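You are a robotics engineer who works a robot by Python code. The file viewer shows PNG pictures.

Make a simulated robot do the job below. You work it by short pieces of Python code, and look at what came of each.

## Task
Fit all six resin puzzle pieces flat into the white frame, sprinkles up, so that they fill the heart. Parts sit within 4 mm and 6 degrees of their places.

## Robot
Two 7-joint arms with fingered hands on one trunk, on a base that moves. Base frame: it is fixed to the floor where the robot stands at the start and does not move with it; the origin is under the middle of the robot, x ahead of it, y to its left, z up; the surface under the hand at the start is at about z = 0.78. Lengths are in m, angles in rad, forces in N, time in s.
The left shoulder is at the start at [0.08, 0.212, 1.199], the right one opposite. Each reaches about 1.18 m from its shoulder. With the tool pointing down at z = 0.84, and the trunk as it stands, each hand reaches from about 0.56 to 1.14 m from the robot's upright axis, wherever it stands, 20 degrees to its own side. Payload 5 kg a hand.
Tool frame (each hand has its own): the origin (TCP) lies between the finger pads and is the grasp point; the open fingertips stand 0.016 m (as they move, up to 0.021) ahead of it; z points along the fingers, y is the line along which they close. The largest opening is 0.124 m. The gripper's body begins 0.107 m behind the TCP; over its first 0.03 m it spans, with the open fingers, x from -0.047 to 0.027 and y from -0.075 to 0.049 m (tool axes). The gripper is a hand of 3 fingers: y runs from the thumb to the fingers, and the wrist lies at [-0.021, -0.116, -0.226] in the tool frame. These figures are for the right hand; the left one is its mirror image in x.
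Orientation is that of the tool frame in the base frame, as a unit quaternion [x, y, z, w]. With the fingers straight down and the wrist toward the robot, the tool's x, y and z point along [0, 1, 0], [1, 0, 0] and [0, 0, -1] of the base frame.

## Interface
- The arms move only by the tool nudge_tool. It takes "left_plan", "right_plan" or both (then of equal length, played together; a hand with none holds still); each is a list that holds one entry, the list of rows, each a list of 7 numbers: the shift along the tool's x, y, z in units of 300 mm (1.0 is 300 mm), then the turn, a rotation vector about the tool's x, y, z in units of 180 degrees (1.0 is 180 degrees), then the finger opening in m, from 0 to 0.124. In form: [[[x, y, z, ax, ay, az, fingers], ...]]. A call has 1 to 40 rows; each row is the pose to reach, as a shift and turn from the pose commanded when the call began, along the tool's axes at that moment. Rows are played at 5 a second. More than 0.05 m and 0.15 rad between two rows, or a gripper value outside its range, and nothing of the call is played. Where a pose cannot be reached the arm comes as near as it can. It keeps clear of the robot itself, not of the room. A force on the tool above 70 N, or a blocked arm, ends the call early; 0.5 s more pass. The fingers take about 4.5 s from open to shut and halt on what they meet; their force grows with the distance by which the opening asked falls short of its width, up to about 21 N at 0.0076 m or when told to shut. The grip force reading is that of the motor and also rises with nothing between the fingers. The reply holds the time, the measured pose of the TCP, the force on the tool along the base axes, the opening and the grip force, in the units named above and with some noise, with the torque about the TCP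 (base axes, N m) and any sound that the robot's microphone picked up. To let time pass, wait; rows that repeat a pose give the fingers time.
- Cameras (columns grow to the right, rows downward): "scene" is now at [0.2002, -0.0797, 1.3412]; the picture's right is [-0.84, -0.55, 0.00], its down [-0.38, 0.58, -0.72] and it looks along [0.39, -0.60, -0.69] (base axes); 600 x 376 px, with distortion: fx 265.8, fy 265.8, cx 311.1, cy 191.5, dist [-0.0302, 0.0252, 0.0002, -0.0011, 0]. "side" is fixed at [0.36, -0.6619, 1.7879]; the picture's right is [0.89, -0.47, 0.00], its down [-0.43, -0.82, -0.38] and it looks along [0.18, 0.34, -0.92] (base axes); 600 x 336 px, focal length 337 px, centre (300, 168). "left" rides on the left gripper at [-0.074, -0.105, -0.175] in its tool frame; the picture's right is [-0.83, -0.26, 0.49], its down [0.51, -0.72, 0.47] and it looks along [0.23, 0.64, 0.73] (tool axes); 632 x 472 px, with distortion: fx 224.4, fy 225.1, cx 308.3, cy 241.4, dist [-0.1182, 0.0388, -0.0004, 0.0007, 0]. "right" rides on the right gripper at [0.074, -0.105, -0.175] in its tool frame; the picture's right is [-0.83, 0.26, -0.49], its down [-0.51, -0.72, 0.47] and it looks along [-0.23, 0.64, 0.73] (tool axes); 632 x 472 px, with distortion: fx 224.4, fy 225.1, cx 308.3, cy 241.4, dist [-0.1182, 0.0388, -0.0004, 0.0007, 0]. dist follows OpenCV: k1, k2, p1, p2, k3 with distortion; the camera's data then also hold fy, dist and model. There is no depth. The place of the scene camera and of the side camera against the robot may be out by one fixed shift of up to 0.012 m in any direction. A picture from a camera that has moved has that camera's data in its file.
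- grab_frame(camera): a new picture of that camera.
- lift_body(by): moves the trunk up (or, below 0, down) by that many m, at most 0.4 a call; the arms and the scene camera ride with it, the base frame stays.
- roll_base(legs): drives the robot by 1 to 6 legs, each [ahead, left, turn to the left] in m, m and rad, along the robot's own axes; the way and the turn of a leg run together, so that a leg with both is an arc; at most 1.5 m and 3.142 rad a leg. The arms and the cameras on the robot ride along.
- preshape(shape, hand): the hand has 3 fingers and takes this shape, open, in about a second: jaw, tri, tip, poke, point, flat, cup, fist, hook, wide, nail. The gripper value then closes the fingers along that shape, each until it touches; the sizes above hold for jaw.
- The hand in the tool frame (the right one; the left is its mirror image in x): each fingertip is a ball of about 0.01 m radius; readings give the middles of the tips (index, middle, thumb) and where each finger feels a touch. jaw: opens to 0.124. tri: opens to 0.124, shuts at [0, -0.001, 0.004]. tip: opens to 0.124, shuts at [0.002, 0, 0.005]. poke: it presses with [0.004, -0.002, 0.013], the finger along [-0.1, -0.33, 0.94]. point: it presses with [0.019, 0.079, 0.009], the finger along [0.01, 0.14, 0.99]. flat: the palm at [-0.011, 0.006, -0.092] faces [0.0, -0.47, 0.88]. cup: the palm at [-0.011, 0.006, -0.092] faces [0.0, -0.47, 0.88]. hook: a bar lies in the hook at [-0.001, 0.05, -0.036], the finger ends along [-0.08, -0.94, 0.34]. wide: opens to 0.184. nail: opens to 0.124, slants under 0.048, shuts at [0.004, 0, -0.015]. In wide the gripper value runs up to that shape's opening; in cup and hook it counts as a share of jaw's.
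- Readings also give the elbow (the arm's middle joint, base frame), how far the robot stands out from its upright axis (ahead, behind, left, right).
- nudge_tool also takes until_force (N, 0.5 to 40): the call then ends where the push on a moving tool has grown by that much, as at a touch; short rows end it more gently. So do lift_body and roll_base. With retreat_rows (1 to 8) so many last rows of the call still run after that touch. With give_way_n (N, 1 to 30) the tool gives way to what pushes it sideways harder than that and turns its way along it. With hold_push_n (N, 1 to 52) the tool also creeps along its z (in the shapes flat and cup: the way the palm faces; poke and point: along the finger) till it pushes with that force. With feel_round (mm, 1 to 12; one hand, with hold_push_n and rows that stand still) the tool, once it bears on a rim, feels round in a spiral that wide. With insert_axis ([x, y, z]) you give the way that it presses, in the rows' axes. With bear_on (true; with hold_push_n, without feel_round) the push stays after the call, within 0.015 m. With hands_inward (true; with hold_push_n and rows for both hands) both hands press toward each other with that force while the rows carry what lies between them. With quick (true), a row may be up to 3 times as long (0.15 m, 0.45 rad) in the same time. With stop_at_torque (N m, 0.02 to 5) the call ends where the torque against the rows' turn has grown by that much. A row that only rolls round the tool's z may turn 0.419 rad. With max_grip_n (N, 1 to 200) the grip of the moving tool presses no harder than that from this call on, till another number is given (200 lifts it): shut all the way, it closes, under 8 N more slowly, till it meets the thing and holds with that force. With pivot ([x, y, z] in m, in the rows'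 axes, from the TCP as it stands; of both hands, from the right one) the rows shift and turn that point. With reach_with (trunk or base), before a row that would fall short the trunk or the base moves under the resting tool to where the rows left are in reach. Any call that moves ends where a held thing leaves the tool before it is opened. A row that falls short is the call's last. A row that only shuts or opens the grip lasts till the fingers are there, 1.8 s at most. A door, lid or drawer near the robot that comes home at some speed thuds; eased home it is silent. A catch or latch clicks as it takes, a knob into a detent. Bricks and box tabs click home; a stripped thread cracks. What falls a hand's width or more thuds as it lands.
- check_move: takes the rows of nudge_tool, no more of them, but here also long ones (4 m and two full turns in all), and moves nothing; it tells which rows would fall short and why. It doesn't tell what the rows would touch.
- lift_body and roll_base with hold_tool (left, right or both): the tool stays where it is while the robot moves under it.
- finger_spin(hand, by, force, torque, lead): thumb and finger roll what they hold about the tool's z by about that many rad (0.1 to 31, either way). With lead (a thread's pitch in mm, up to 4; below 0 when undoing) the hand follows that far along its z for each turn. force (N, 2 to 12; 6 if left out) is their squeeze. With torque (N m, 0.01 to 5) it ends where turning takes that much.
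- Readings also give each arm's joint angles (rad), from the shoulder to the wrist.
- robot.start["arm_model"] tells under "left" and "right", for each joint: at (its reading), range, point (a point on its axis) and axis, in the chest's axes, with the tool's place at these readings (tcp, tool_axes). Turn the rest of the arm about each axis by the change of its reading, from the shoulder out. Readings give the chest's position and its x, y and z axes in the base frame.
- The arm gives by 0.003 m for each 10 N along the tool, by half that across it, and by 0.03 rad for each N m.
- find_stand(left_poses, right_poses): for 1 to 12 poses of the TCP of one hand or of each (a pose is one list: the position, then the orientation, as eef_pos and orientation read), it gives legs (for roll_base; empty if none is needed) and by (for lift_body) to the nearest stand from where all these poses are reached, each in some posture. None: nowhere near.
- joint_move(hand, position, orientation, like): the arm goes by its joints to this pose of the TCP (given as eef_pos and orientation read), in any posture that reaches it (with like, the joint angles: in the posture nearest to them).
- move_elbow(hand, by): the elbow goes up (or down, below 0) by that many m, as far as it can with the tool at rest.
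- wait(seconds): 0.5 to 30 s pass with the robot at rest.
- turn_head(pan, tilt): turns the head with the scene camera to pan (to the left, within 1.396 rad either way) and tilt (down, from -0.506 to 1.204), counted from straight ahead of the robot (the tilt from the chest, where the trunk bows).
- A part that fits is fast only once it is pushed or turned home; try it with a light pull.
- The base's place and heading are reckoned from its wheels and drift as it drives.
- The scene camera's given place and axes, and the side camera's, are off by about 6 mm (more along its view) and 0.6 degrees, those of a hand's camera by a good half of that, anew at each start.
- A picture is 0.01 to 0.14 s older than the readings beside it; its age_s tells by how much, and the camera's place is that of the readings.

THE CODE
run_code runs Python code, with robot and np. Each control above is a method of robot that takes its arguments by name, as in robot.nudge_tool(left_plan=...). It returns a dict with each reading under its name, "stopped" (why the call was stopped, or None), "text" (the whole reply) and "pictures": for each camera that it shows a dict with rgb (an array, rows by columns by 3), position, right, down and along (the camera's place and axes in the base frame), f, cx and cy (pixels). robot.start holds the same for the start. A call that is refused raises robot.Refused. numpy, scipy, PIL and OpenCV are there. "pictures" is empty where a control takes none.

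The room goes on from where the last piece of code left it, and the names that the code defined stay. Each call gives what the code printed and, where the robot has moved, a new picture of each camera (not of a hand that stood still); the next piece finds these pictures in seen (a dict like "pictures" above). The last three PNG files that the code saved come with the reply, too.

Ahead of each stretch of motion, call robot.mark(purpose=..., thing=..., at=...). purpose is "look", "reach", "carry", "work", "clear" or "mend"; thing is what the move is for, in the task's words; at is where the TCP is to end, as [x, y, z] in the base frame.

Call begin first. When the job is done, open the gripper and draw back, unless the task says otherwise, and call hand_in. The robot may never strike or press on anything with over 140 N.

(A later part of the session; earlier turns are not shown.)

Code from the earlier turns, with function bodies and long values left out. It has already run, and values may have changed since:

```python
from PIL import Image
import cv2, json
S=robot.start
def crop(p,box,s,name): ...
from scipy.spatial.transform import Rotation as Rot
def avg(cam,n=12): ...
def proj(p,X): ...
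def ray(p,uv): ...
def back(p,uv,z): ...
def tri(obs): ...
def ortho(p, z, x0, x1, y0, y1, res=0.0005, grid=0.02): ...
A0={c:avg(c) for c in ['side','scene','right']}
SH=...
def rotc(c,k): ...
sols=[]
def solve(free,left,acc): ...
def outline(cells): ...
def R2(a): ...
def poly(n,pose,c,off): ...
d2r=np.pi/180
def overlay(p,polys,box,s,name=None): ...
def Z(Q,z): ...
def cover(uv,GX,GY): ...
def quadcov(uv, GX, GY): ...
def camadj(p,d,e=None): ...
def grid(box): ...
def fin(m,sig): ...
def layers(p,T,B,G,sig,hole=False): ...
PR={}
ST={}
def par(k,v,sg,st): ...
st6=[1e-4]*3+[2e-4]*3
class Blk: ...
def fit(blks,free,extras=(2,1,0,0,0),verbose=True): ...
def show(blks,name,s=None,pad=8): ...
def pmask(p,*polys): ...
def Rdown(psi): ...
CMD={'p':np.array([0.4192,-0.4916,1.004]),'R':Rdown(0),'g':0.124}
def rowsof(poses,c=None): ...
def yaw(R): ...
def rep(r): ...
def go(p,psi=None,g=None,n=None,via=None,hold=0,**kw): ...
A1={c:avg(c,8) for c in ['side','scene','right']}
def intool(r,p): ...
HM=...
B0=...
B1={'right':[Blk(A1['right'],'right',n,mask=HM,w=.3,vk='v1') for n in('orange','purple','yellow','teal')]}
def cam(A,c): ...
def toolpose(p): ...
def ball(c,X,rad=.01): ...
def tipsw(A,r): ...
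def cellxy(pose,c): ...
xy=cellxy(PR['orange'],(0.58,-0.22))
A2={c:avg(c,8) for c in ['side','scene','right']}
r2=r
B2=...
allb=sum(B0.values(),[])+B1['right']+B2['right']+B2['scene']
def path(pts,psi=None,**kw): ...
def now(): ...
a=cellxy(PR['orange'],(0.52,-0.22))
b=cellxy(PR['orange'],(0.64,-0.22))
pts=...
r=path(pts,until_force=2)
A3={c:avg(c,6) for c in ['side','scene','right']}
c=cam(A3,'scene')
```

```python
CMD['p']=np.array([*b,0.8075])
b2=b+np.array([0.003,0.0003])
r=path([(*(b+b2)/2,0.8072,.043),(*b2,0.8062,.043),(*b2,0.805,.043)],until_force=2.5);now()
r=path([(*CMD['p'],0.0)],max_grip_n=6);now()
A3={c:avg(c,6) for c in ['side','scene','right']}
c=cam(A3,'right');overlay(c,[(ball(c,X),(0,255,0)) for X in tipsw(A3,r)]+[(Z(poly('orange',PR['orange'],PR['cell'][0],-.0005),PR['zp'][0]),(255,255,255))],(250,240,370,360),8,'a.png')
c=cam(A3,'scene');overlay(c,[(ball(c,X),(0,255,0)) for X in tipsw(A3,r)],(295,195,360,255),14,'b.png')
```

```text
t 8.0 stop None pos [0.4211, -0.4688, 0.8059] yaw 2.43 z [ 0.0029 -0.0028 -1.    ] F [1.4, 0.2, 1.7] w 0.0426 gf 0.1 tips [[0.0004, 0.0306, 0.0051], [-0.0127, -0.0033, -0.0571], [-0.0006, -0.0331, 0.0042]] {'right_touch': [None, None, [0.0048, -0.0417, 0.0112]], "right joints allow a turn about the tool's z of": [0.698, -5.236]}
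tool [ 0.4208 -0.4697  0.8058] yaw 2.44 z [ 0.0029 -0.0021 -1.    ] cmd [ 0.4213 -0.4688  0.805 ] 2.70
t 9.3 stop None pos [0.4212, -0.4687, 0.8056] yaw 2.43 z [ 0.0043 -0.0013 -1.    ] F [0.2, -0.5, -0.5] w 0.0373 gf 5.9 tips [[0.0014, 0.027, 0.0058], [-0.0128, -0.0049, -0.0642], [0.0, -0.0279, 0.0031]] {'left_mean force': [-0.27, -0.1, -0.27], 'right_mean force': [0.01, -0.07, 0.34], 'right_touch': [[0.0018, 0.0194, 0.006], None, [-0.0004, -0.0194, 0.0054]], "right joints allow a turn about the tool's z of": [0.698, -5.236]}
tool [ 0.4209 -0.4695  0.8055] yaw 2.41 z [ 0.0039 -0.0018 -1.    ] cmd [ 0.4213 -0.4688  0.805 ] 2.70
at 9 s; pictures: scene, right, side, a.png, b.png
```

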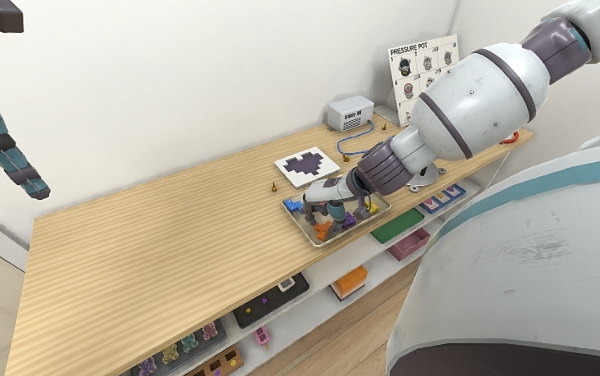

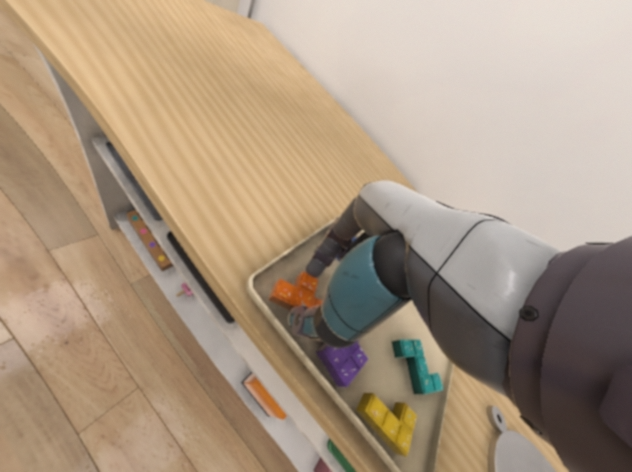

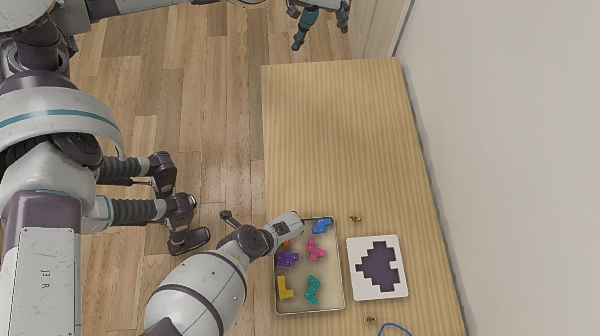

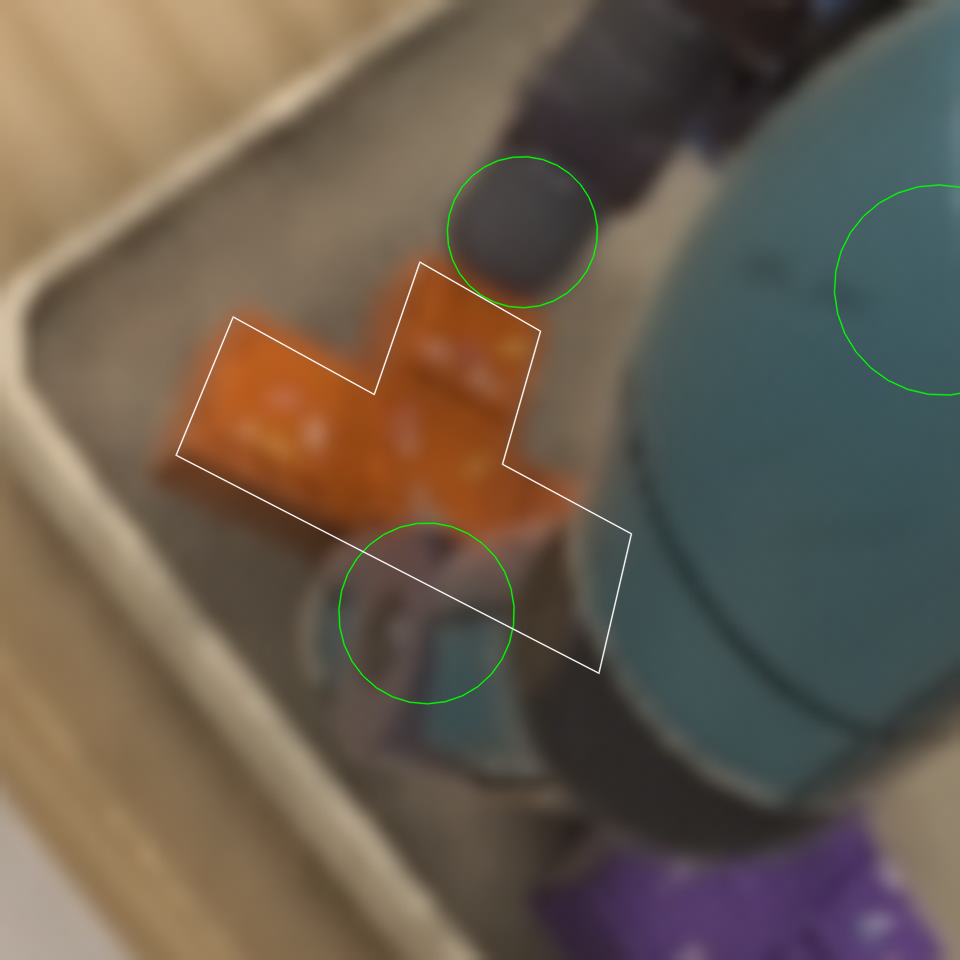

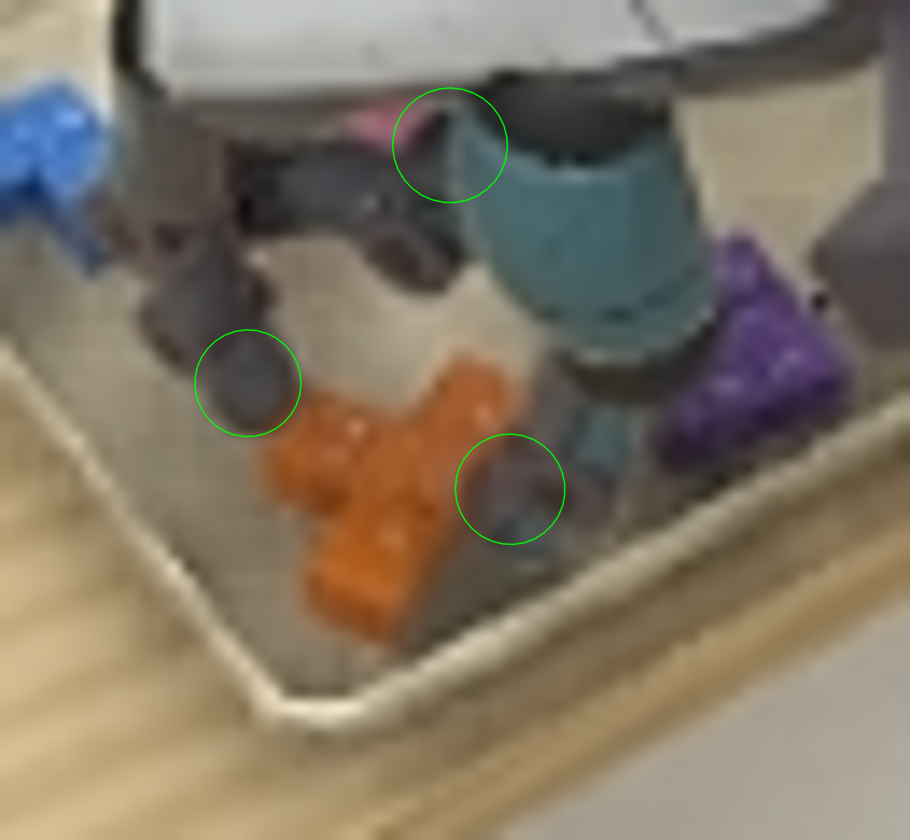

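```python
class HBlk(Blk):
    # held piece: key = x,y,yaw,z,rx,ry (tilt about the centre of its top)
    def geo(s):
        q=PR[s.key];Q=Z(poly(s.n,q,PR['cell'][0],PR['poff'][0]),q[3]);c=np.array([*cellxy(q,np.mean(SH[s.n],0)),q[3]])
        R=Rot.from_rotvec([q[4],q[5],0]).as_matrix();T=(Q-c)@R.T+c;return T,T-R[:,2]*PR['th'][0]
BODY=[(320,312),(324,285),(336,256),(345,243),(330,225),(360,178),(420,178),(631,236),(631,471),(560,471),(505,400),(507,360),(440,335),(405,305),(380,332),(352,355),(334,356),(320,346),(313,330)]
def handmask(A,r,camname='right'):
    c=cam(A,camname);p,R=toolpose(A['right']);ft=np.array(r['right_fingertips']);m=np.zeros(c['rgb'].shape[:2],np.uint8)
    def caps(a,ra,b,rb):
        uv=proj(c,np.r_[ball(c,R@np.array(a)+p,ra),ball(c,R@np.array(b)+p,rb)]);cv2.fillConvexPoly(m,cv2.convexHull(np.round(uv).astype(np.int32)),1)
    i,t=ft[0],ft[2]
    if camname=='right':
        cv2.fillPoly(m,[np.array(BODY,np.int32)],1)
        caps(i,.0115,i+[0.002,.016,-.02],.013);caps(i+[.002,.016,-.02],.013,[0.005,.045,-.085],.016)
        caps(t,.0135,t+[0,-.007,-.008],.0145);caps(t+[0,-.007,-.008],.014,[0,-.038,-.045],.013)
    else:
        e=.002 if camname=='scene' else .004
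        caps(i,.0105+e,i+[0.002,.016,-.02],.014+e);caps(i+[.002,.016,-.02],.014+e,[0.005,.05,-.085],.018+e)
        caps(t,.012+e,t+[0,-.007,-.008],.0145+e);caps(t+[0,-.007,-.008],.014+e,[0,-.038,-.045],.016+e);caps([0,-.038,-.05],.021+e,[0,-.02,-.10],.025+e)
        caps([-.014,.05,-.06],.016+e,[-.014,.002,-.05],.018+e);caps([-.005,.025,-.11],.035+e,[-.012,-.06,-.16],.04+e);caps([-.015,-.08,-.185],.05+e,[-.021,-.116,-.226],.055+e);caps([.074,-.105,-.175],.025,[.02,-.1,-.2],.02)
    return m>0
PLACE={n:(k,o) for n,k,o in sols[0]}
def wrap(a): return (a+np.pi)%(2*np.pi)-np.pi
def target(n,d=(0,0)):
    k,o=PLACE[n];h=PR[HK];return np.array([*(cellxy(h,o)+R2(h[2])@np.array(d,float)),h[2]+k*np.pi/2])
HK='heart'
def toolfor(cur,tg,p,psi,da=None):
    da=wrap(tg[2]-cur[2]) if da is None else da
    return tg[:2]+R2(da)@(p[:2]-cur[:2]),psi+da
r3=r;par('v3',np.zeros(6),[.0003]*3+[.0007]*3,st6);par('orange3',PR['orange']+[.003,0,0],[.05,.05,.5],ST['orange'])
m3=handmask(A3,r)
B3=[Blk(A3['right'],'right','orange',key='orange3',mask=m3,w=.3,vk='v3')]+[Blk(A3['right'],'right',n,mask=m3,w=.3,vk='v3') for n in('purple','yellow','teal')]+[Blk(A3['scene'],'scene','orange',key='orange3',mask=handmask(A3,r,'scene'),w=.15)]
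fit(B3,['orange3','v3'],(1.5,1,0,0,0))
xy,psi=toolfor(PR['orange3'],target('orange',(-.001,-.001)),CMD['p'],CMD['psi']);print(xy,psi/d2r)
robot.mark(purpose='carry',thing='orange T puzzle piece',at=[*map(float,xy),0.81])
p0=CMD['p'].copy()
r=go([*xy,0.820],psi,n=14,via=[[p0[0],p0[1],0.885],[*xy,0.885]]);now()
A4={c:avg(c,8) for c in ['side','scene','right']};r4=r
crop(A4['right'],(200,200,420,400),5,'a.png');crop(A4['scene'],(265,130,350,195),12,'b.png')
```

```text
orange3 [ 0.4085 -0.4652  0.0487] +- [0.0002 0.0002 0.0083]
v3 [ 0.0006  0.0003 -0.      0.0006 -0.0008  0.0006] +- [0.0002 0.0002 0.0002 0.0006 0.0006 0.0006]
scale [5.7, 6.7, 6.0, 6.7, 8.5]
[ 0.6277542  -0.68603526] 66.0843110674729
t 12.9 stop None pos [0.6278, -0.6873, 0.8194] yaw 65.99 z [-0.002   0.0004 -1.    ] F [-0.2, 0.1, -0.7] w 0.0364 gf 5.9 tips [[0.0014, 0.027, 0.0058], [-0.0134, -0.005, -0.0711], [0.0, -0.0279, 0.0031]] {'right_touch': [[0.0004, 0.0196, 0.0073], None, [0.0003, -0.0189, 0.0061]], "right joints allow a turn about the tool's z of": [4.538, -6.283]}
tool [ 0.6288 -0.6868  0.8191] yaw 66.11 z [-0.0008  0.0034 -1.    ] cmd [ 0.6278 -0.686   0.82  ] 66.08
at 13 s; pictures: scene, right, side, a.png, b.png
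```

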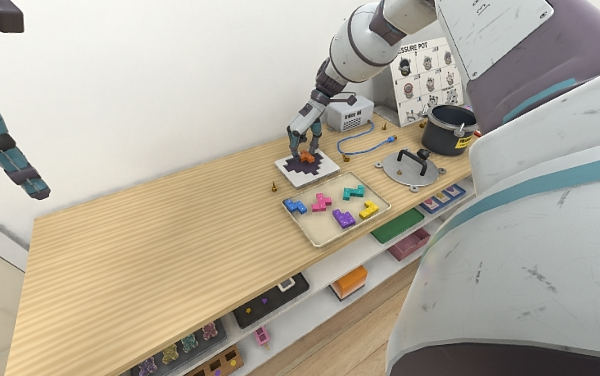

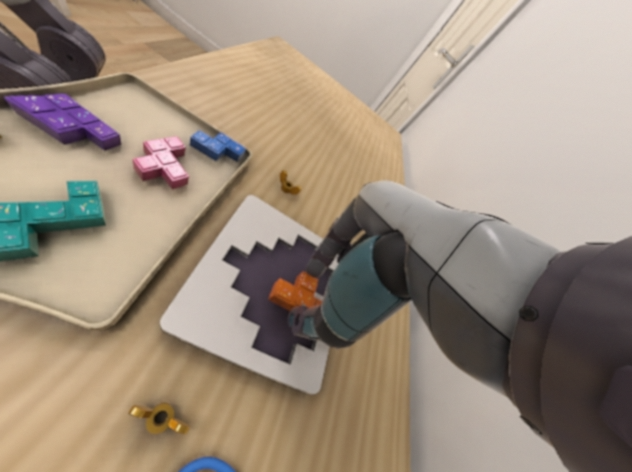

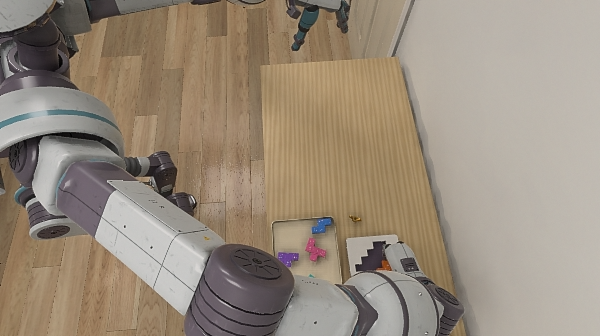

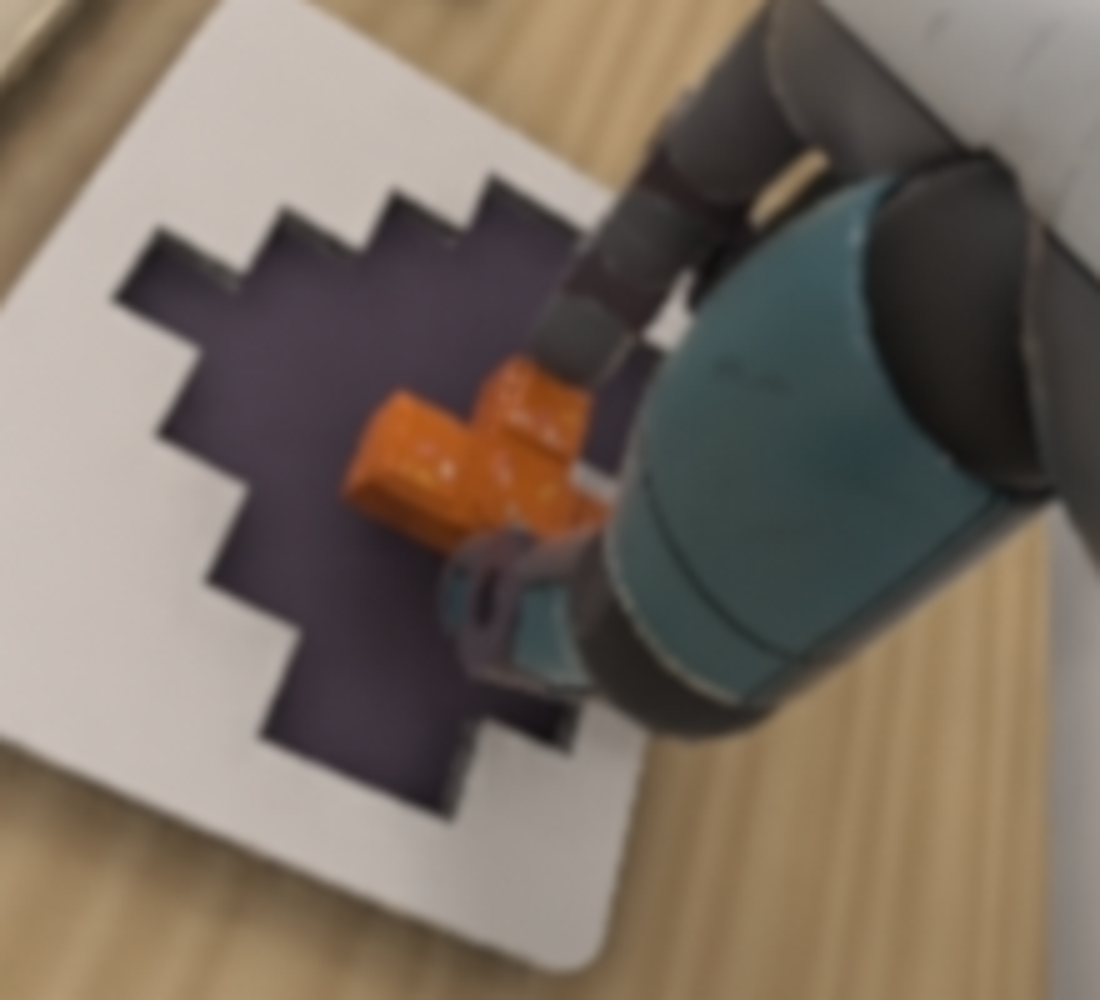

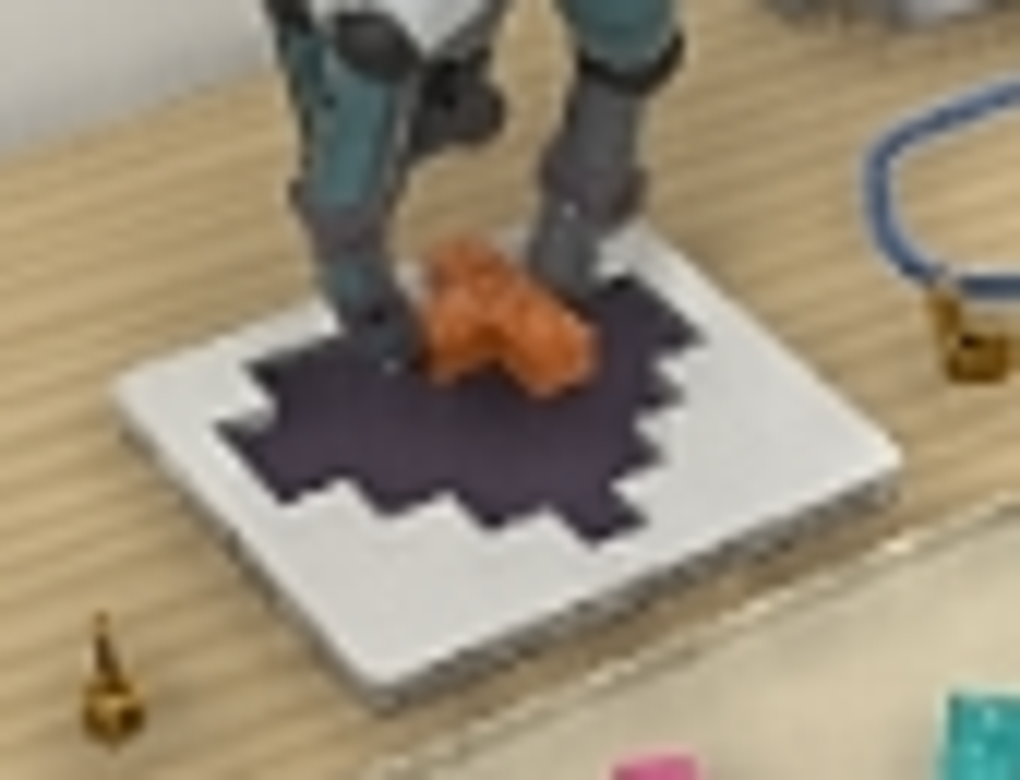

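```python
def piecemask(c,T,B,grow=2):
    m=np.zeros(c['rgb'].shape[:2],np.uint8);t=np.round(proj(c,T)).astype(np.int32);b=np.round(proj(c,B)).astype(np.int32)
    cv2.fillPoly(m,[t],1);cv2.fillPoly(m,[b],1)
    for i in range(len(t)):cv2.fillConvexPoly(m,np.array([t[i-1],t[i],b[i],b[i-1]]),1)
    return cv2.dilate(m,cv2.getStructuringElement(cv2.MORPH_ELLIPSE,(2*grow+1,)*2))>0
par('v4',np.zeros(6),[.0003]*3+[.0007]*3,st6)
par('h4',[*target('orange',(-.001,-.001)),0.8145,0,0],[.01,.01,.2,.002,.1,.1],[1e-4,1e-4,2e-3,1e-4,3e-3,3e-3])
m4={c:handmask(A4,r4,c) for c in A4}
H4=[HBlk(A4['right'],'right','orange',key='h4',mask=m4['right'],w=.3,vk='v4'),HBlk(A4['scene'],'scene','orange',key='h4',mask=m4['scene'],w=.2)]
mm=m4['right']|piecemask(cam(A4,'right'),*H4[0].geo(),4)
B4=[Blk(A4['right'],'right',n,mask=mm,w=.3,vk='v4') for n in('purple','pink','teal','blue','heart')]
allb=sum(B0.values(),[])+B1['right']+B2['right']+B2['scene']+B3+B4+H4
fit(allb,[k for k in PR if 'left' not in k and k[:2]!='s_' and k not in('poff','hoff','th','dp')],(3,2,2,1,1),False)
fit(allb,[k for k in PR if 'left' not in k],(0,0,0,0,0))
show(B4[:4],'a.png',5);show([B4[4],H4[0]],'b.png')
crop(A4['right'],(0,80,260,280),5,'c.png')
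```

```text
c_right [-0.0002 -0.0055 -0.0016 -0.0004  0.002  -0.0042] +- [0.0005 0.0006 0.0007 0.001  0.0011 0.0012]
c_scene [-0.003  -0.0053  0.0076  0.0072 -0.001  -0.0037] +- [0.0032 0.0015 0.0025 0.0019 0.004  0.0033]
c_side [ 0.0023  0.0004  0.0046 -0.0001  0.0056  0.0085] +- [0.0045 0.0028 0.0034 0.0028 0.0044 0.0033]
s_right [1.4726] +- [0.0285]
s_scene [0.6962] +- [0.1024]
s_side [0.7757] +- [0.1251]
cell [0.0198] +- [0.]
poff [-0.0006] +- [0.]
hoff [0.0003] +- [0.0002]
zp [0.7999] +- [0.0007]
th [0.0121] +- [0.0001]
zf [0.7961] +- [0.0008]
dp [0.0023] +- [0.001]
orange [ 0.411  -0.466   0.0422] +- [0.0004 0.0005 0.0043]
blue [ 0.5234 -0.5015 -0.3958] +- [0.0003 0.0004 0.0069]
purple [ 0.3834 -0.5136 -0.5465] +- [0.0004 0.0005 0.0043]
yellow [ 0.3398 -0.6074 -0.36  ] +- [0.0004 0.0006 0.0027]
teal [ 0.4173 -0.6351  0.4107] +- [0.0003 0.0006 0.0027]
pink [ 0.4771 -0.5473 -0.8515] +- [0.0003 0.0005 0.0064]
heart [ 0.5614 -0.6474 -0.4204] +- [0.0004 0.0005 0.002 ]
v0 [-0.     -0.0003 -0.     -0.0007  0.0005 -0.0004] +- [0.0002 0.0002 0.0003 0.0006 0.0006 0.0006]
v1 [-0.0001  0.0002 -0.0001  0.0002 -0.0001  0.0004] +- [0.0002 0.0002 0.0002 0.0006 0.0006 0.0006]
v2 [-0.0003 -0.     -0.     -0.0001  0.0004  0.0001] +- [0.0002 0.0002 0.0002 0.0006 0.0006 0.0006]
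v3 [ 0.0005  0.0003 -0.0001  0.0006 -0.0006  0.0008] +- [0.0002 0.0002 0.0002 0.0006 0.0006 0.0006]
orange3 [ 0.4141 -0.4657  0.0489] +- [0.0004 0.0005 0.0086]
v4 [-0.0001  0.      0.0003 -0.     -0.0001 -0.0007] +- [0.0003 0.0003 0.0003 0.0007 0.0007 0.0006]
h4 [ 0.6212 -0.6931  1.1433  0.8164 -0.0256  0.0446] +- [0.0006 0.0007 0.0104 0.0012 0.0308 0.0218]
scale [7.9, 9.2, 7.2, 15.8, 7.9, 5.5, 32.5, 7.2, 10.7, 6.9, 8.9, 8.5, 7.3, 26.4, 5.7, 6.5, 4.3, 6.3, 5.1, 7.3, 5.5, 4.7, 5.7, 5.5, 6.0, 5.1, 6.6, 26.4, 5.9, 6.1, 5.8, 5.7, 8.4, 9.7, 8.5, 7.0, 6.5, 14.2, 8.2, 15.6]
at 13 s; pictures: a.png, b.png, c.png
```

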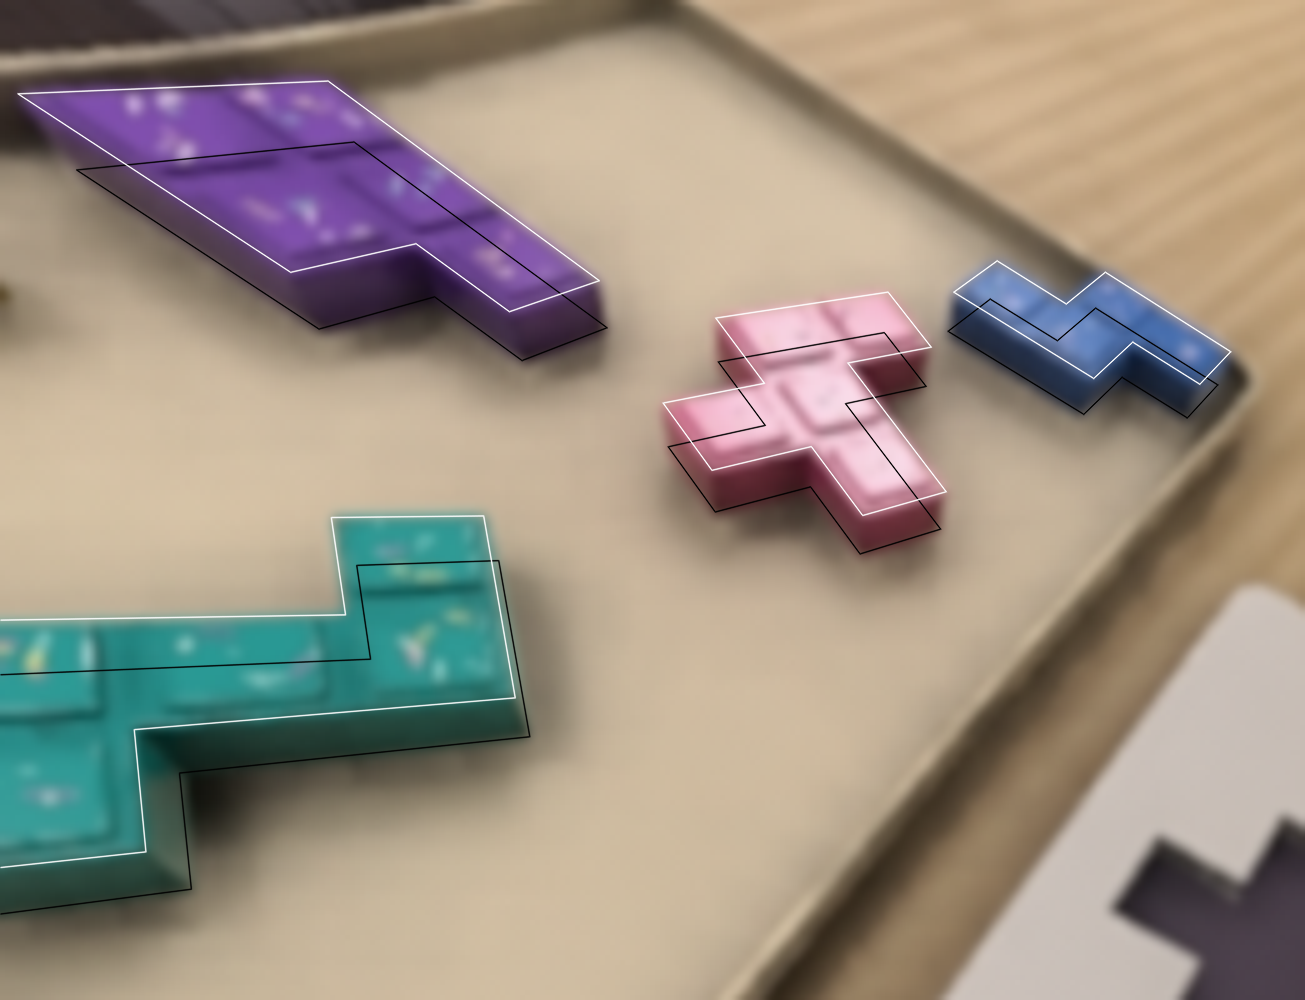

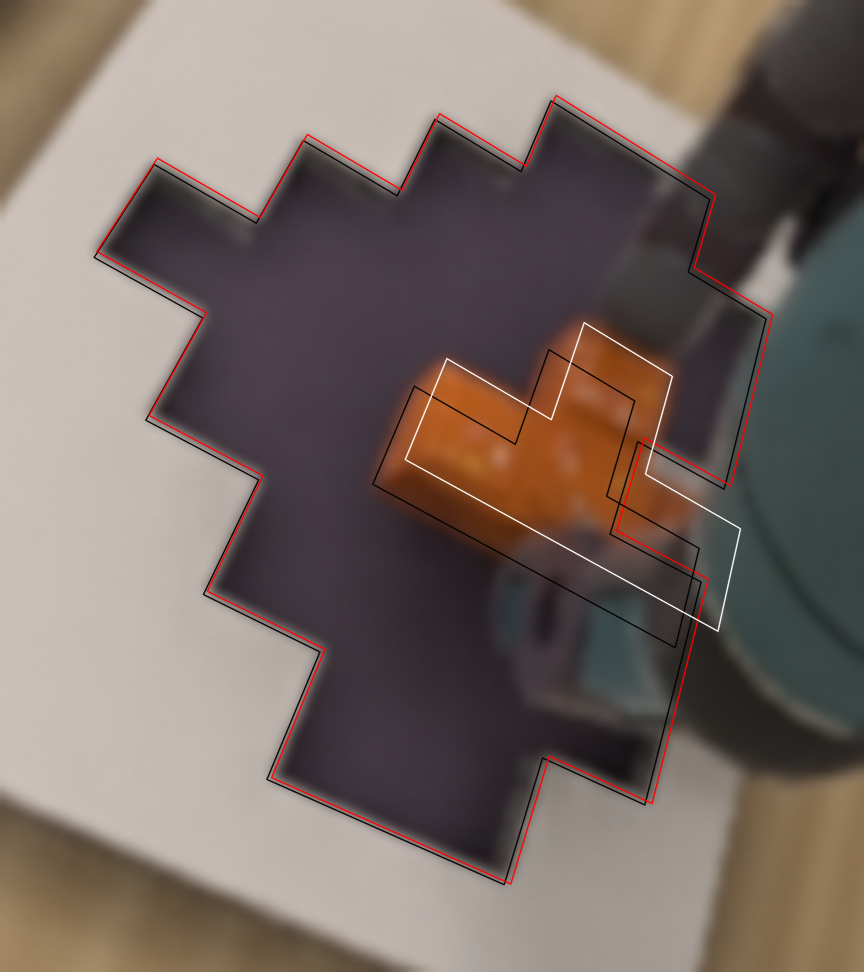

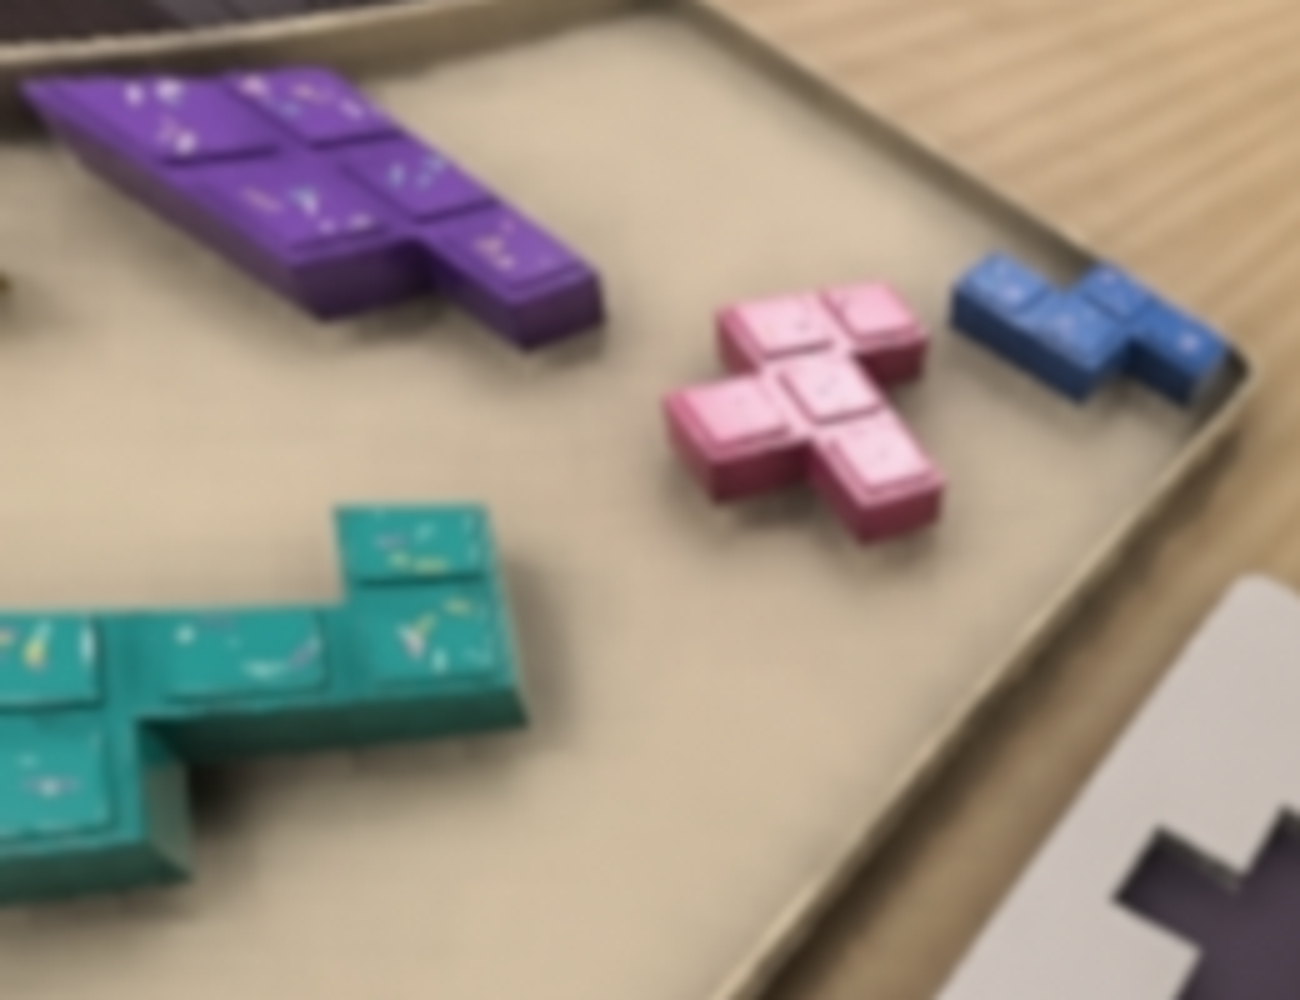

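```python
par('i_right',np.zeros(5),[.005,1,1,.003,.001],[1e-3,.1,.1,1e-3,2e-4])
def intr(q,c):
    if c=='right':
        k=PR['i_right'];q['f']=q['f']*(1+k[0]);q['fy']=q['fy']*(1+k[0]);q['cx']=q['cx']+k[1];q['cy']=q['cy']+k[2];q['dist']=q['dist']+np.array([k[3],k[4],0,0,0])
    return q
Blk.camera=lambda s:intr(camadj(s.p,PR['c_'+s.cam],PR[s.vk] if s.vk else None),s.cam)
def cam(A,c): return intr(camadj(A[c],PR['c_'+c]),c)
_oi=Blk.__init__
def _ni(s,*a,**k):
    _oi(s,*a,**k)
    if s.cam=='right':s.keys.append('i_right')
Blk.__init__=_ni
for b in allb:
    if b.cam=='right' and 'i_right' not in b.keys:b.keys.append('i_right')
fit(allb,[k for k in PR if 'left' not in k],(0,0,0,0,0))
ims=[]
for A,rr in((A0,S),(A2,r2),(A3,r3)):
    c=cam(A,'right');ims.append(overlay(c,[(ball(c,X,.0085),(0,255,0)) for X in tipsw(A,rr)[:2]],(300,220,350,285),10))
Image.fromarray(np.hstack(ims)).save('a.png')
g=A4['right']['rgbf'][228:272,218:322];g=np.clip((g-25)*3.2,0,255).astype(np.uint8)
c=B4[4].camera();T,_=B4[4].geo();c2=dict(c);c2['rgb']=np.clip((A4['right']['rgbf']-25)*3,0,255).astype(np.uint8)
overlay(c2,[(T,(255,0,0)),(T-[0,0,.006],(0,255,0))],(218,228,322,292),12,'b.png')
```

```text
c_right [-0.0004 -0.0059 -0.0029 -0.002   0.0004 -0.0038] +- [0.0005 0.0006 0.0008 0.0015 0.0014 0.0012]
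c_scene [-0.0033 -0.0046  0.0086  0.0087 -0.0008 -0.0035] +- [0.0031 0.0014 0.0026 0.0017 0.0039 0.0033]
c_side [0.0016 0.0009 0.0054 0.0003 0.0067 0.0086] +- [0.0045 0.0028 0.0034 0.0028 0.0044 0.0033]
s_right [1.4835] +- [0.0282]
s_scene [0.6786] +- [0.1016]
s_side [0.7957] +- [0.1229]
cell [0.0197] +- [0.]
poff [-0.0006] +- [0.]
hoff [0.0004] +- [0.0002]
zp [0.8005] +- [0.0007]
th [0.0121] +- [0.0001]
zf [0.7967] +- [0.0008]
dp [0.0022] +- [0.001]
orange [ 0.4113 -0.4661  0.0419] +- [0.0004 0.0005 0.0042]
blue [ 0.5239 -0.5018 -0.3968] +- [0.0004 0.0004 0.0067]
purple [ 0.3837 -0.5137 -0.5457] +- [0.0004 0.0005 0.0044]
yellow [ 0.3401 -0.6073 -0.3585] +- [0.0004 0.0006 0.0028]
teal [ 0.4175 -0.635   0.4081] +- [0.0003 0.0006 0.0027]
pink [ 0.4775 -0.5475 -0.8531] +- [0.0004 0.0005 0.0062]
heart [ 0.5615 -0.6473 -0.4213] +- [0.0004 0.0005 0.0021]
v0 [-0.0002 -0.0002 -0.     -0.0004  0.0006 -0.0002] +- [0.0003 0.0003 0.0003 0.0006 0.0006 0.0006]
v1 [-0.0001  0.0001 -0.0001  0.0003 -0.      0.0002] +- [0.0002 0.0002 0.0002 0.0006 0.0006 0.0006]
v2 [-0.0003 -0.0001  0.     -0.0002  0.0002 -0.0001] +- [0.0002 0.0002 0.0002 0.0006 0.0006 0.0006]
v3 [ 0.0005  0.0003 -0.      0.0005 -0.0006  0.0006] +- [0.0002 0.0002 0.0002 0.0006 0.0006 0.0006]
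orange3 [ 0.4143 -0.4658  0.0483] +- [0.0004 0.0005 0.0078]
v4 [-0.0001  0.0001  0.0001  0.0001 -0.0001 -0.0002] +- [0.0003 0.0003 0.0003 0.0007 0.0007 0.0006]
h4 [ 0.6212 -0.6929  1.1423  0.8168 -0.0232  0.0413] +- [0.0007 0.0007 0.0105 0.0012 0.031  0.022 ]
i_right [ 0.005  -0.9023  0.2582  0.0014  0.0005] +- [0.0019 0.3174 0.3574 0.0014 0.0007]
scale [7.9, 8.2, 7.0, 14.4, 7.9, 5.5, 34.0, 7.2, 9.4, 7.7, 9.4, 8.8, 7.2, 25.1, 5.7, 6.4, 4.3, 6.1, 5.0, 6.4, 5.5, 4.7, 5.8, 5.5, 6.4, 5.0, 5.9, 26.2, 5.5, 6.4, 5.8, 6.5, 8.9, 10.3, 8.3, 6.2, 6.4, 14.2, 8.3, 15.6]
at 13 s; pictures: a.png, b.png
```

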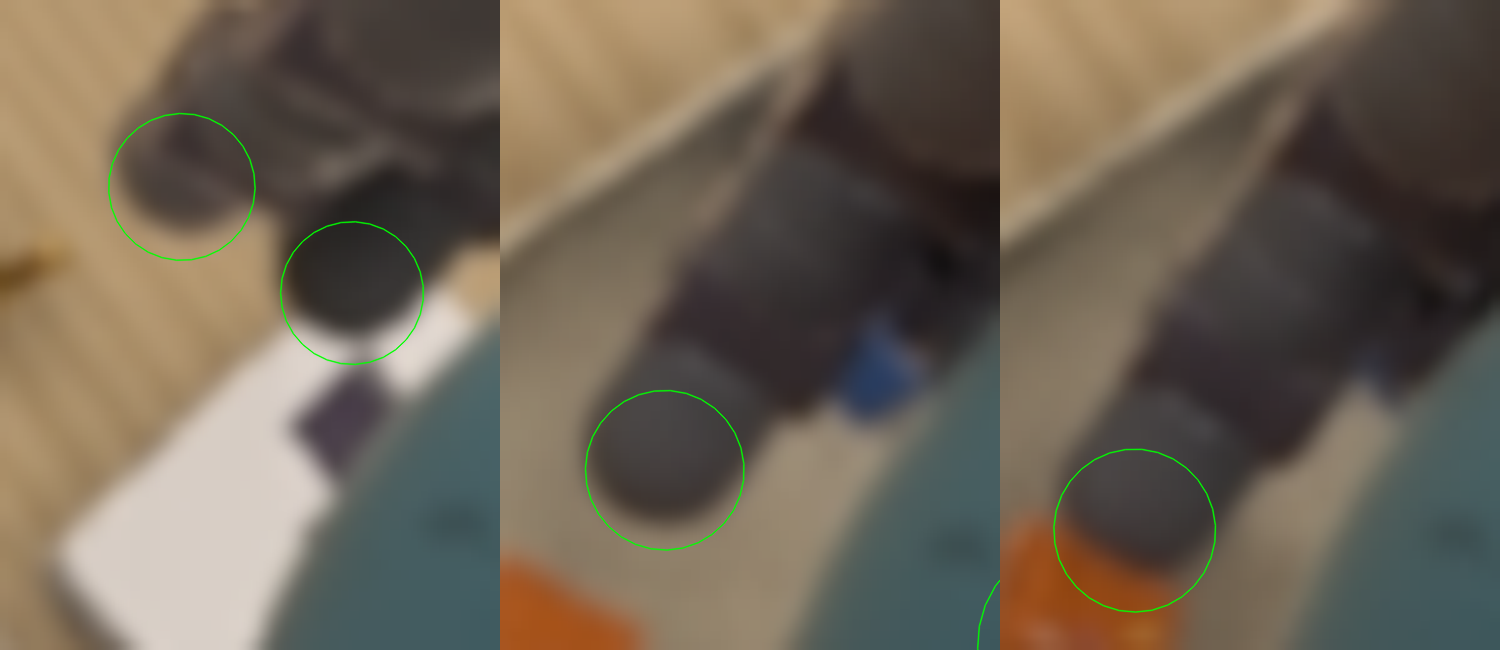

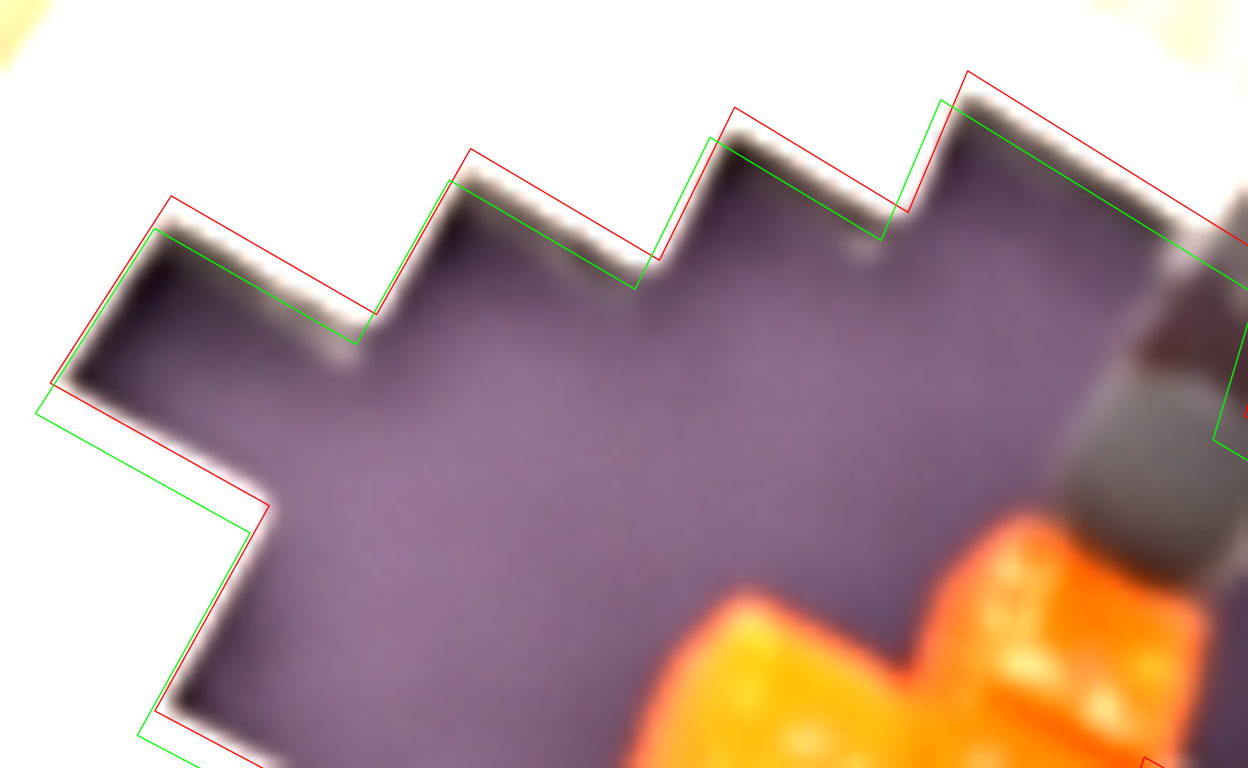

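```python
def shift(a,b,box):
    f=lambda p:cv2.cvtColor(p['rgbf'][box[1]:box[3],box[0]:box[2]].astype(np.float32),cv2.COLOR_RGB2GRAY)
    W=np.eye(2,3,dtype=np.float32);cc,W=cv2.findTransformECC(f(a),f(b),W,cv2.MOTION_TRANSLATION,(3,100,1e-6),None,1);return round(cc,3),np.round(W[:,2],2)
print('scene wingnut',shift(A0['scene'],A4['scene'],(264,176,282,198)),'shelf',shift(A0['scene'],A4['scene'],(230,265,375,345)),'pieces',shift(A0['scene'],A4['scene'],(335,195,385,225)),'frame',shift(A0['scene'],A4['scene'],(272,165,320,192)))
print('side blue',shift(A1['side'],A4['side'],(307,215,345,262)),'frame',shift(A1['side'],A4['side'],(344,230,382,262)))
print(A0['scene']['position'],A4['scene']['position'],r4['robot x, y, heading'],r4['chest position'],r4['chest axes'],r4['right_joint angles'],r4['right_elbow'])
AM=S['arm_model']['right']
def fk(r):
    q=np.array(r['right_joint angles'])-AM['at'];p=np.array(AM['tcp']);R=np.array(AM['tool_axes']).T
    for i in range(6,-1,-1):
        Q=Rot.from_rotvec(np.array(AM['axis'][i])*q[i]).as_matrix();c=np.array(AM['point'][i]);p=c+Q@(p-c);R=Q@R
    C=np.array(r['chest axes']).T;return np.array(r['chest position'])+C@p,C@R
for A,rr in((A0,S),(A2,r2),(A3,r3),(A4,r4)):print(np.round(fk(rr)[0]-toolpose(A['right'])[0],4),np.round(np.array(rr['right_eef_pos'])-toolpose(A['right'])[0],4))
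c=cam(A4,'scene');overlay(c,[(ball(c,X,.0085),(0,255,0)) for X in tipsw(A4,r4)]+[(H4[1].geo()[0],(255,255,255)),(H4[1].geo()[1],(0,0,0))],(280,135,330,180),20,'a.png')
c=cam(A4,'side');overlay(c,[(H4[1].geo()[0],(255,255,255))],(345,230,420,280),14,'b.png')
```

```text
scene wingnut (0.965, array([ 0.04, -0.06], dtype=float32)) shelf (0.998, array([-0.02, -0.01], dtype=float32)) pieces (0.963, array([0.25, 0.13], dtype=float32)) frame (0.985, array([0.03, 0.07], dtype=float32))
side blue (0.901, array([-0.06, -0.01], dtype=float32)) frame (0.997, array([-0.01,  0.03], dtype=float32))
[ 0.2002 -0.0797  1.3412] [ 0.2005 -0.0799  1.3411] [-0.0015, 0.0003, 0.005] [0.0635, -0.0005, 1.2079] [[0.8651, 0.0001, -0.5016], [0.0, 1.0, 0.0001], [0.5016, -0.0001, 0.8651]] [-0.41, 2.114, -0.056, 1.196, 0.105, 1.045, 1.051] [0.2988, -0.6215, 1.3163]
[ 0.0013 -0.0009 -0.0003] [ 0.0002 -0.0003  0.001 ]
[ 0.0004 -0.0003 -0.0005] [-0.0015 -0.0001  0.0006]
[ 0.001  -0.0004 -0.0013] [0.0003 0.0008 0.0001]
[-0.0007  0.0005 -0.001 ] [-0.001  -0.0005  0.0003]
at 13 s; pictures: a.png, b.png
```

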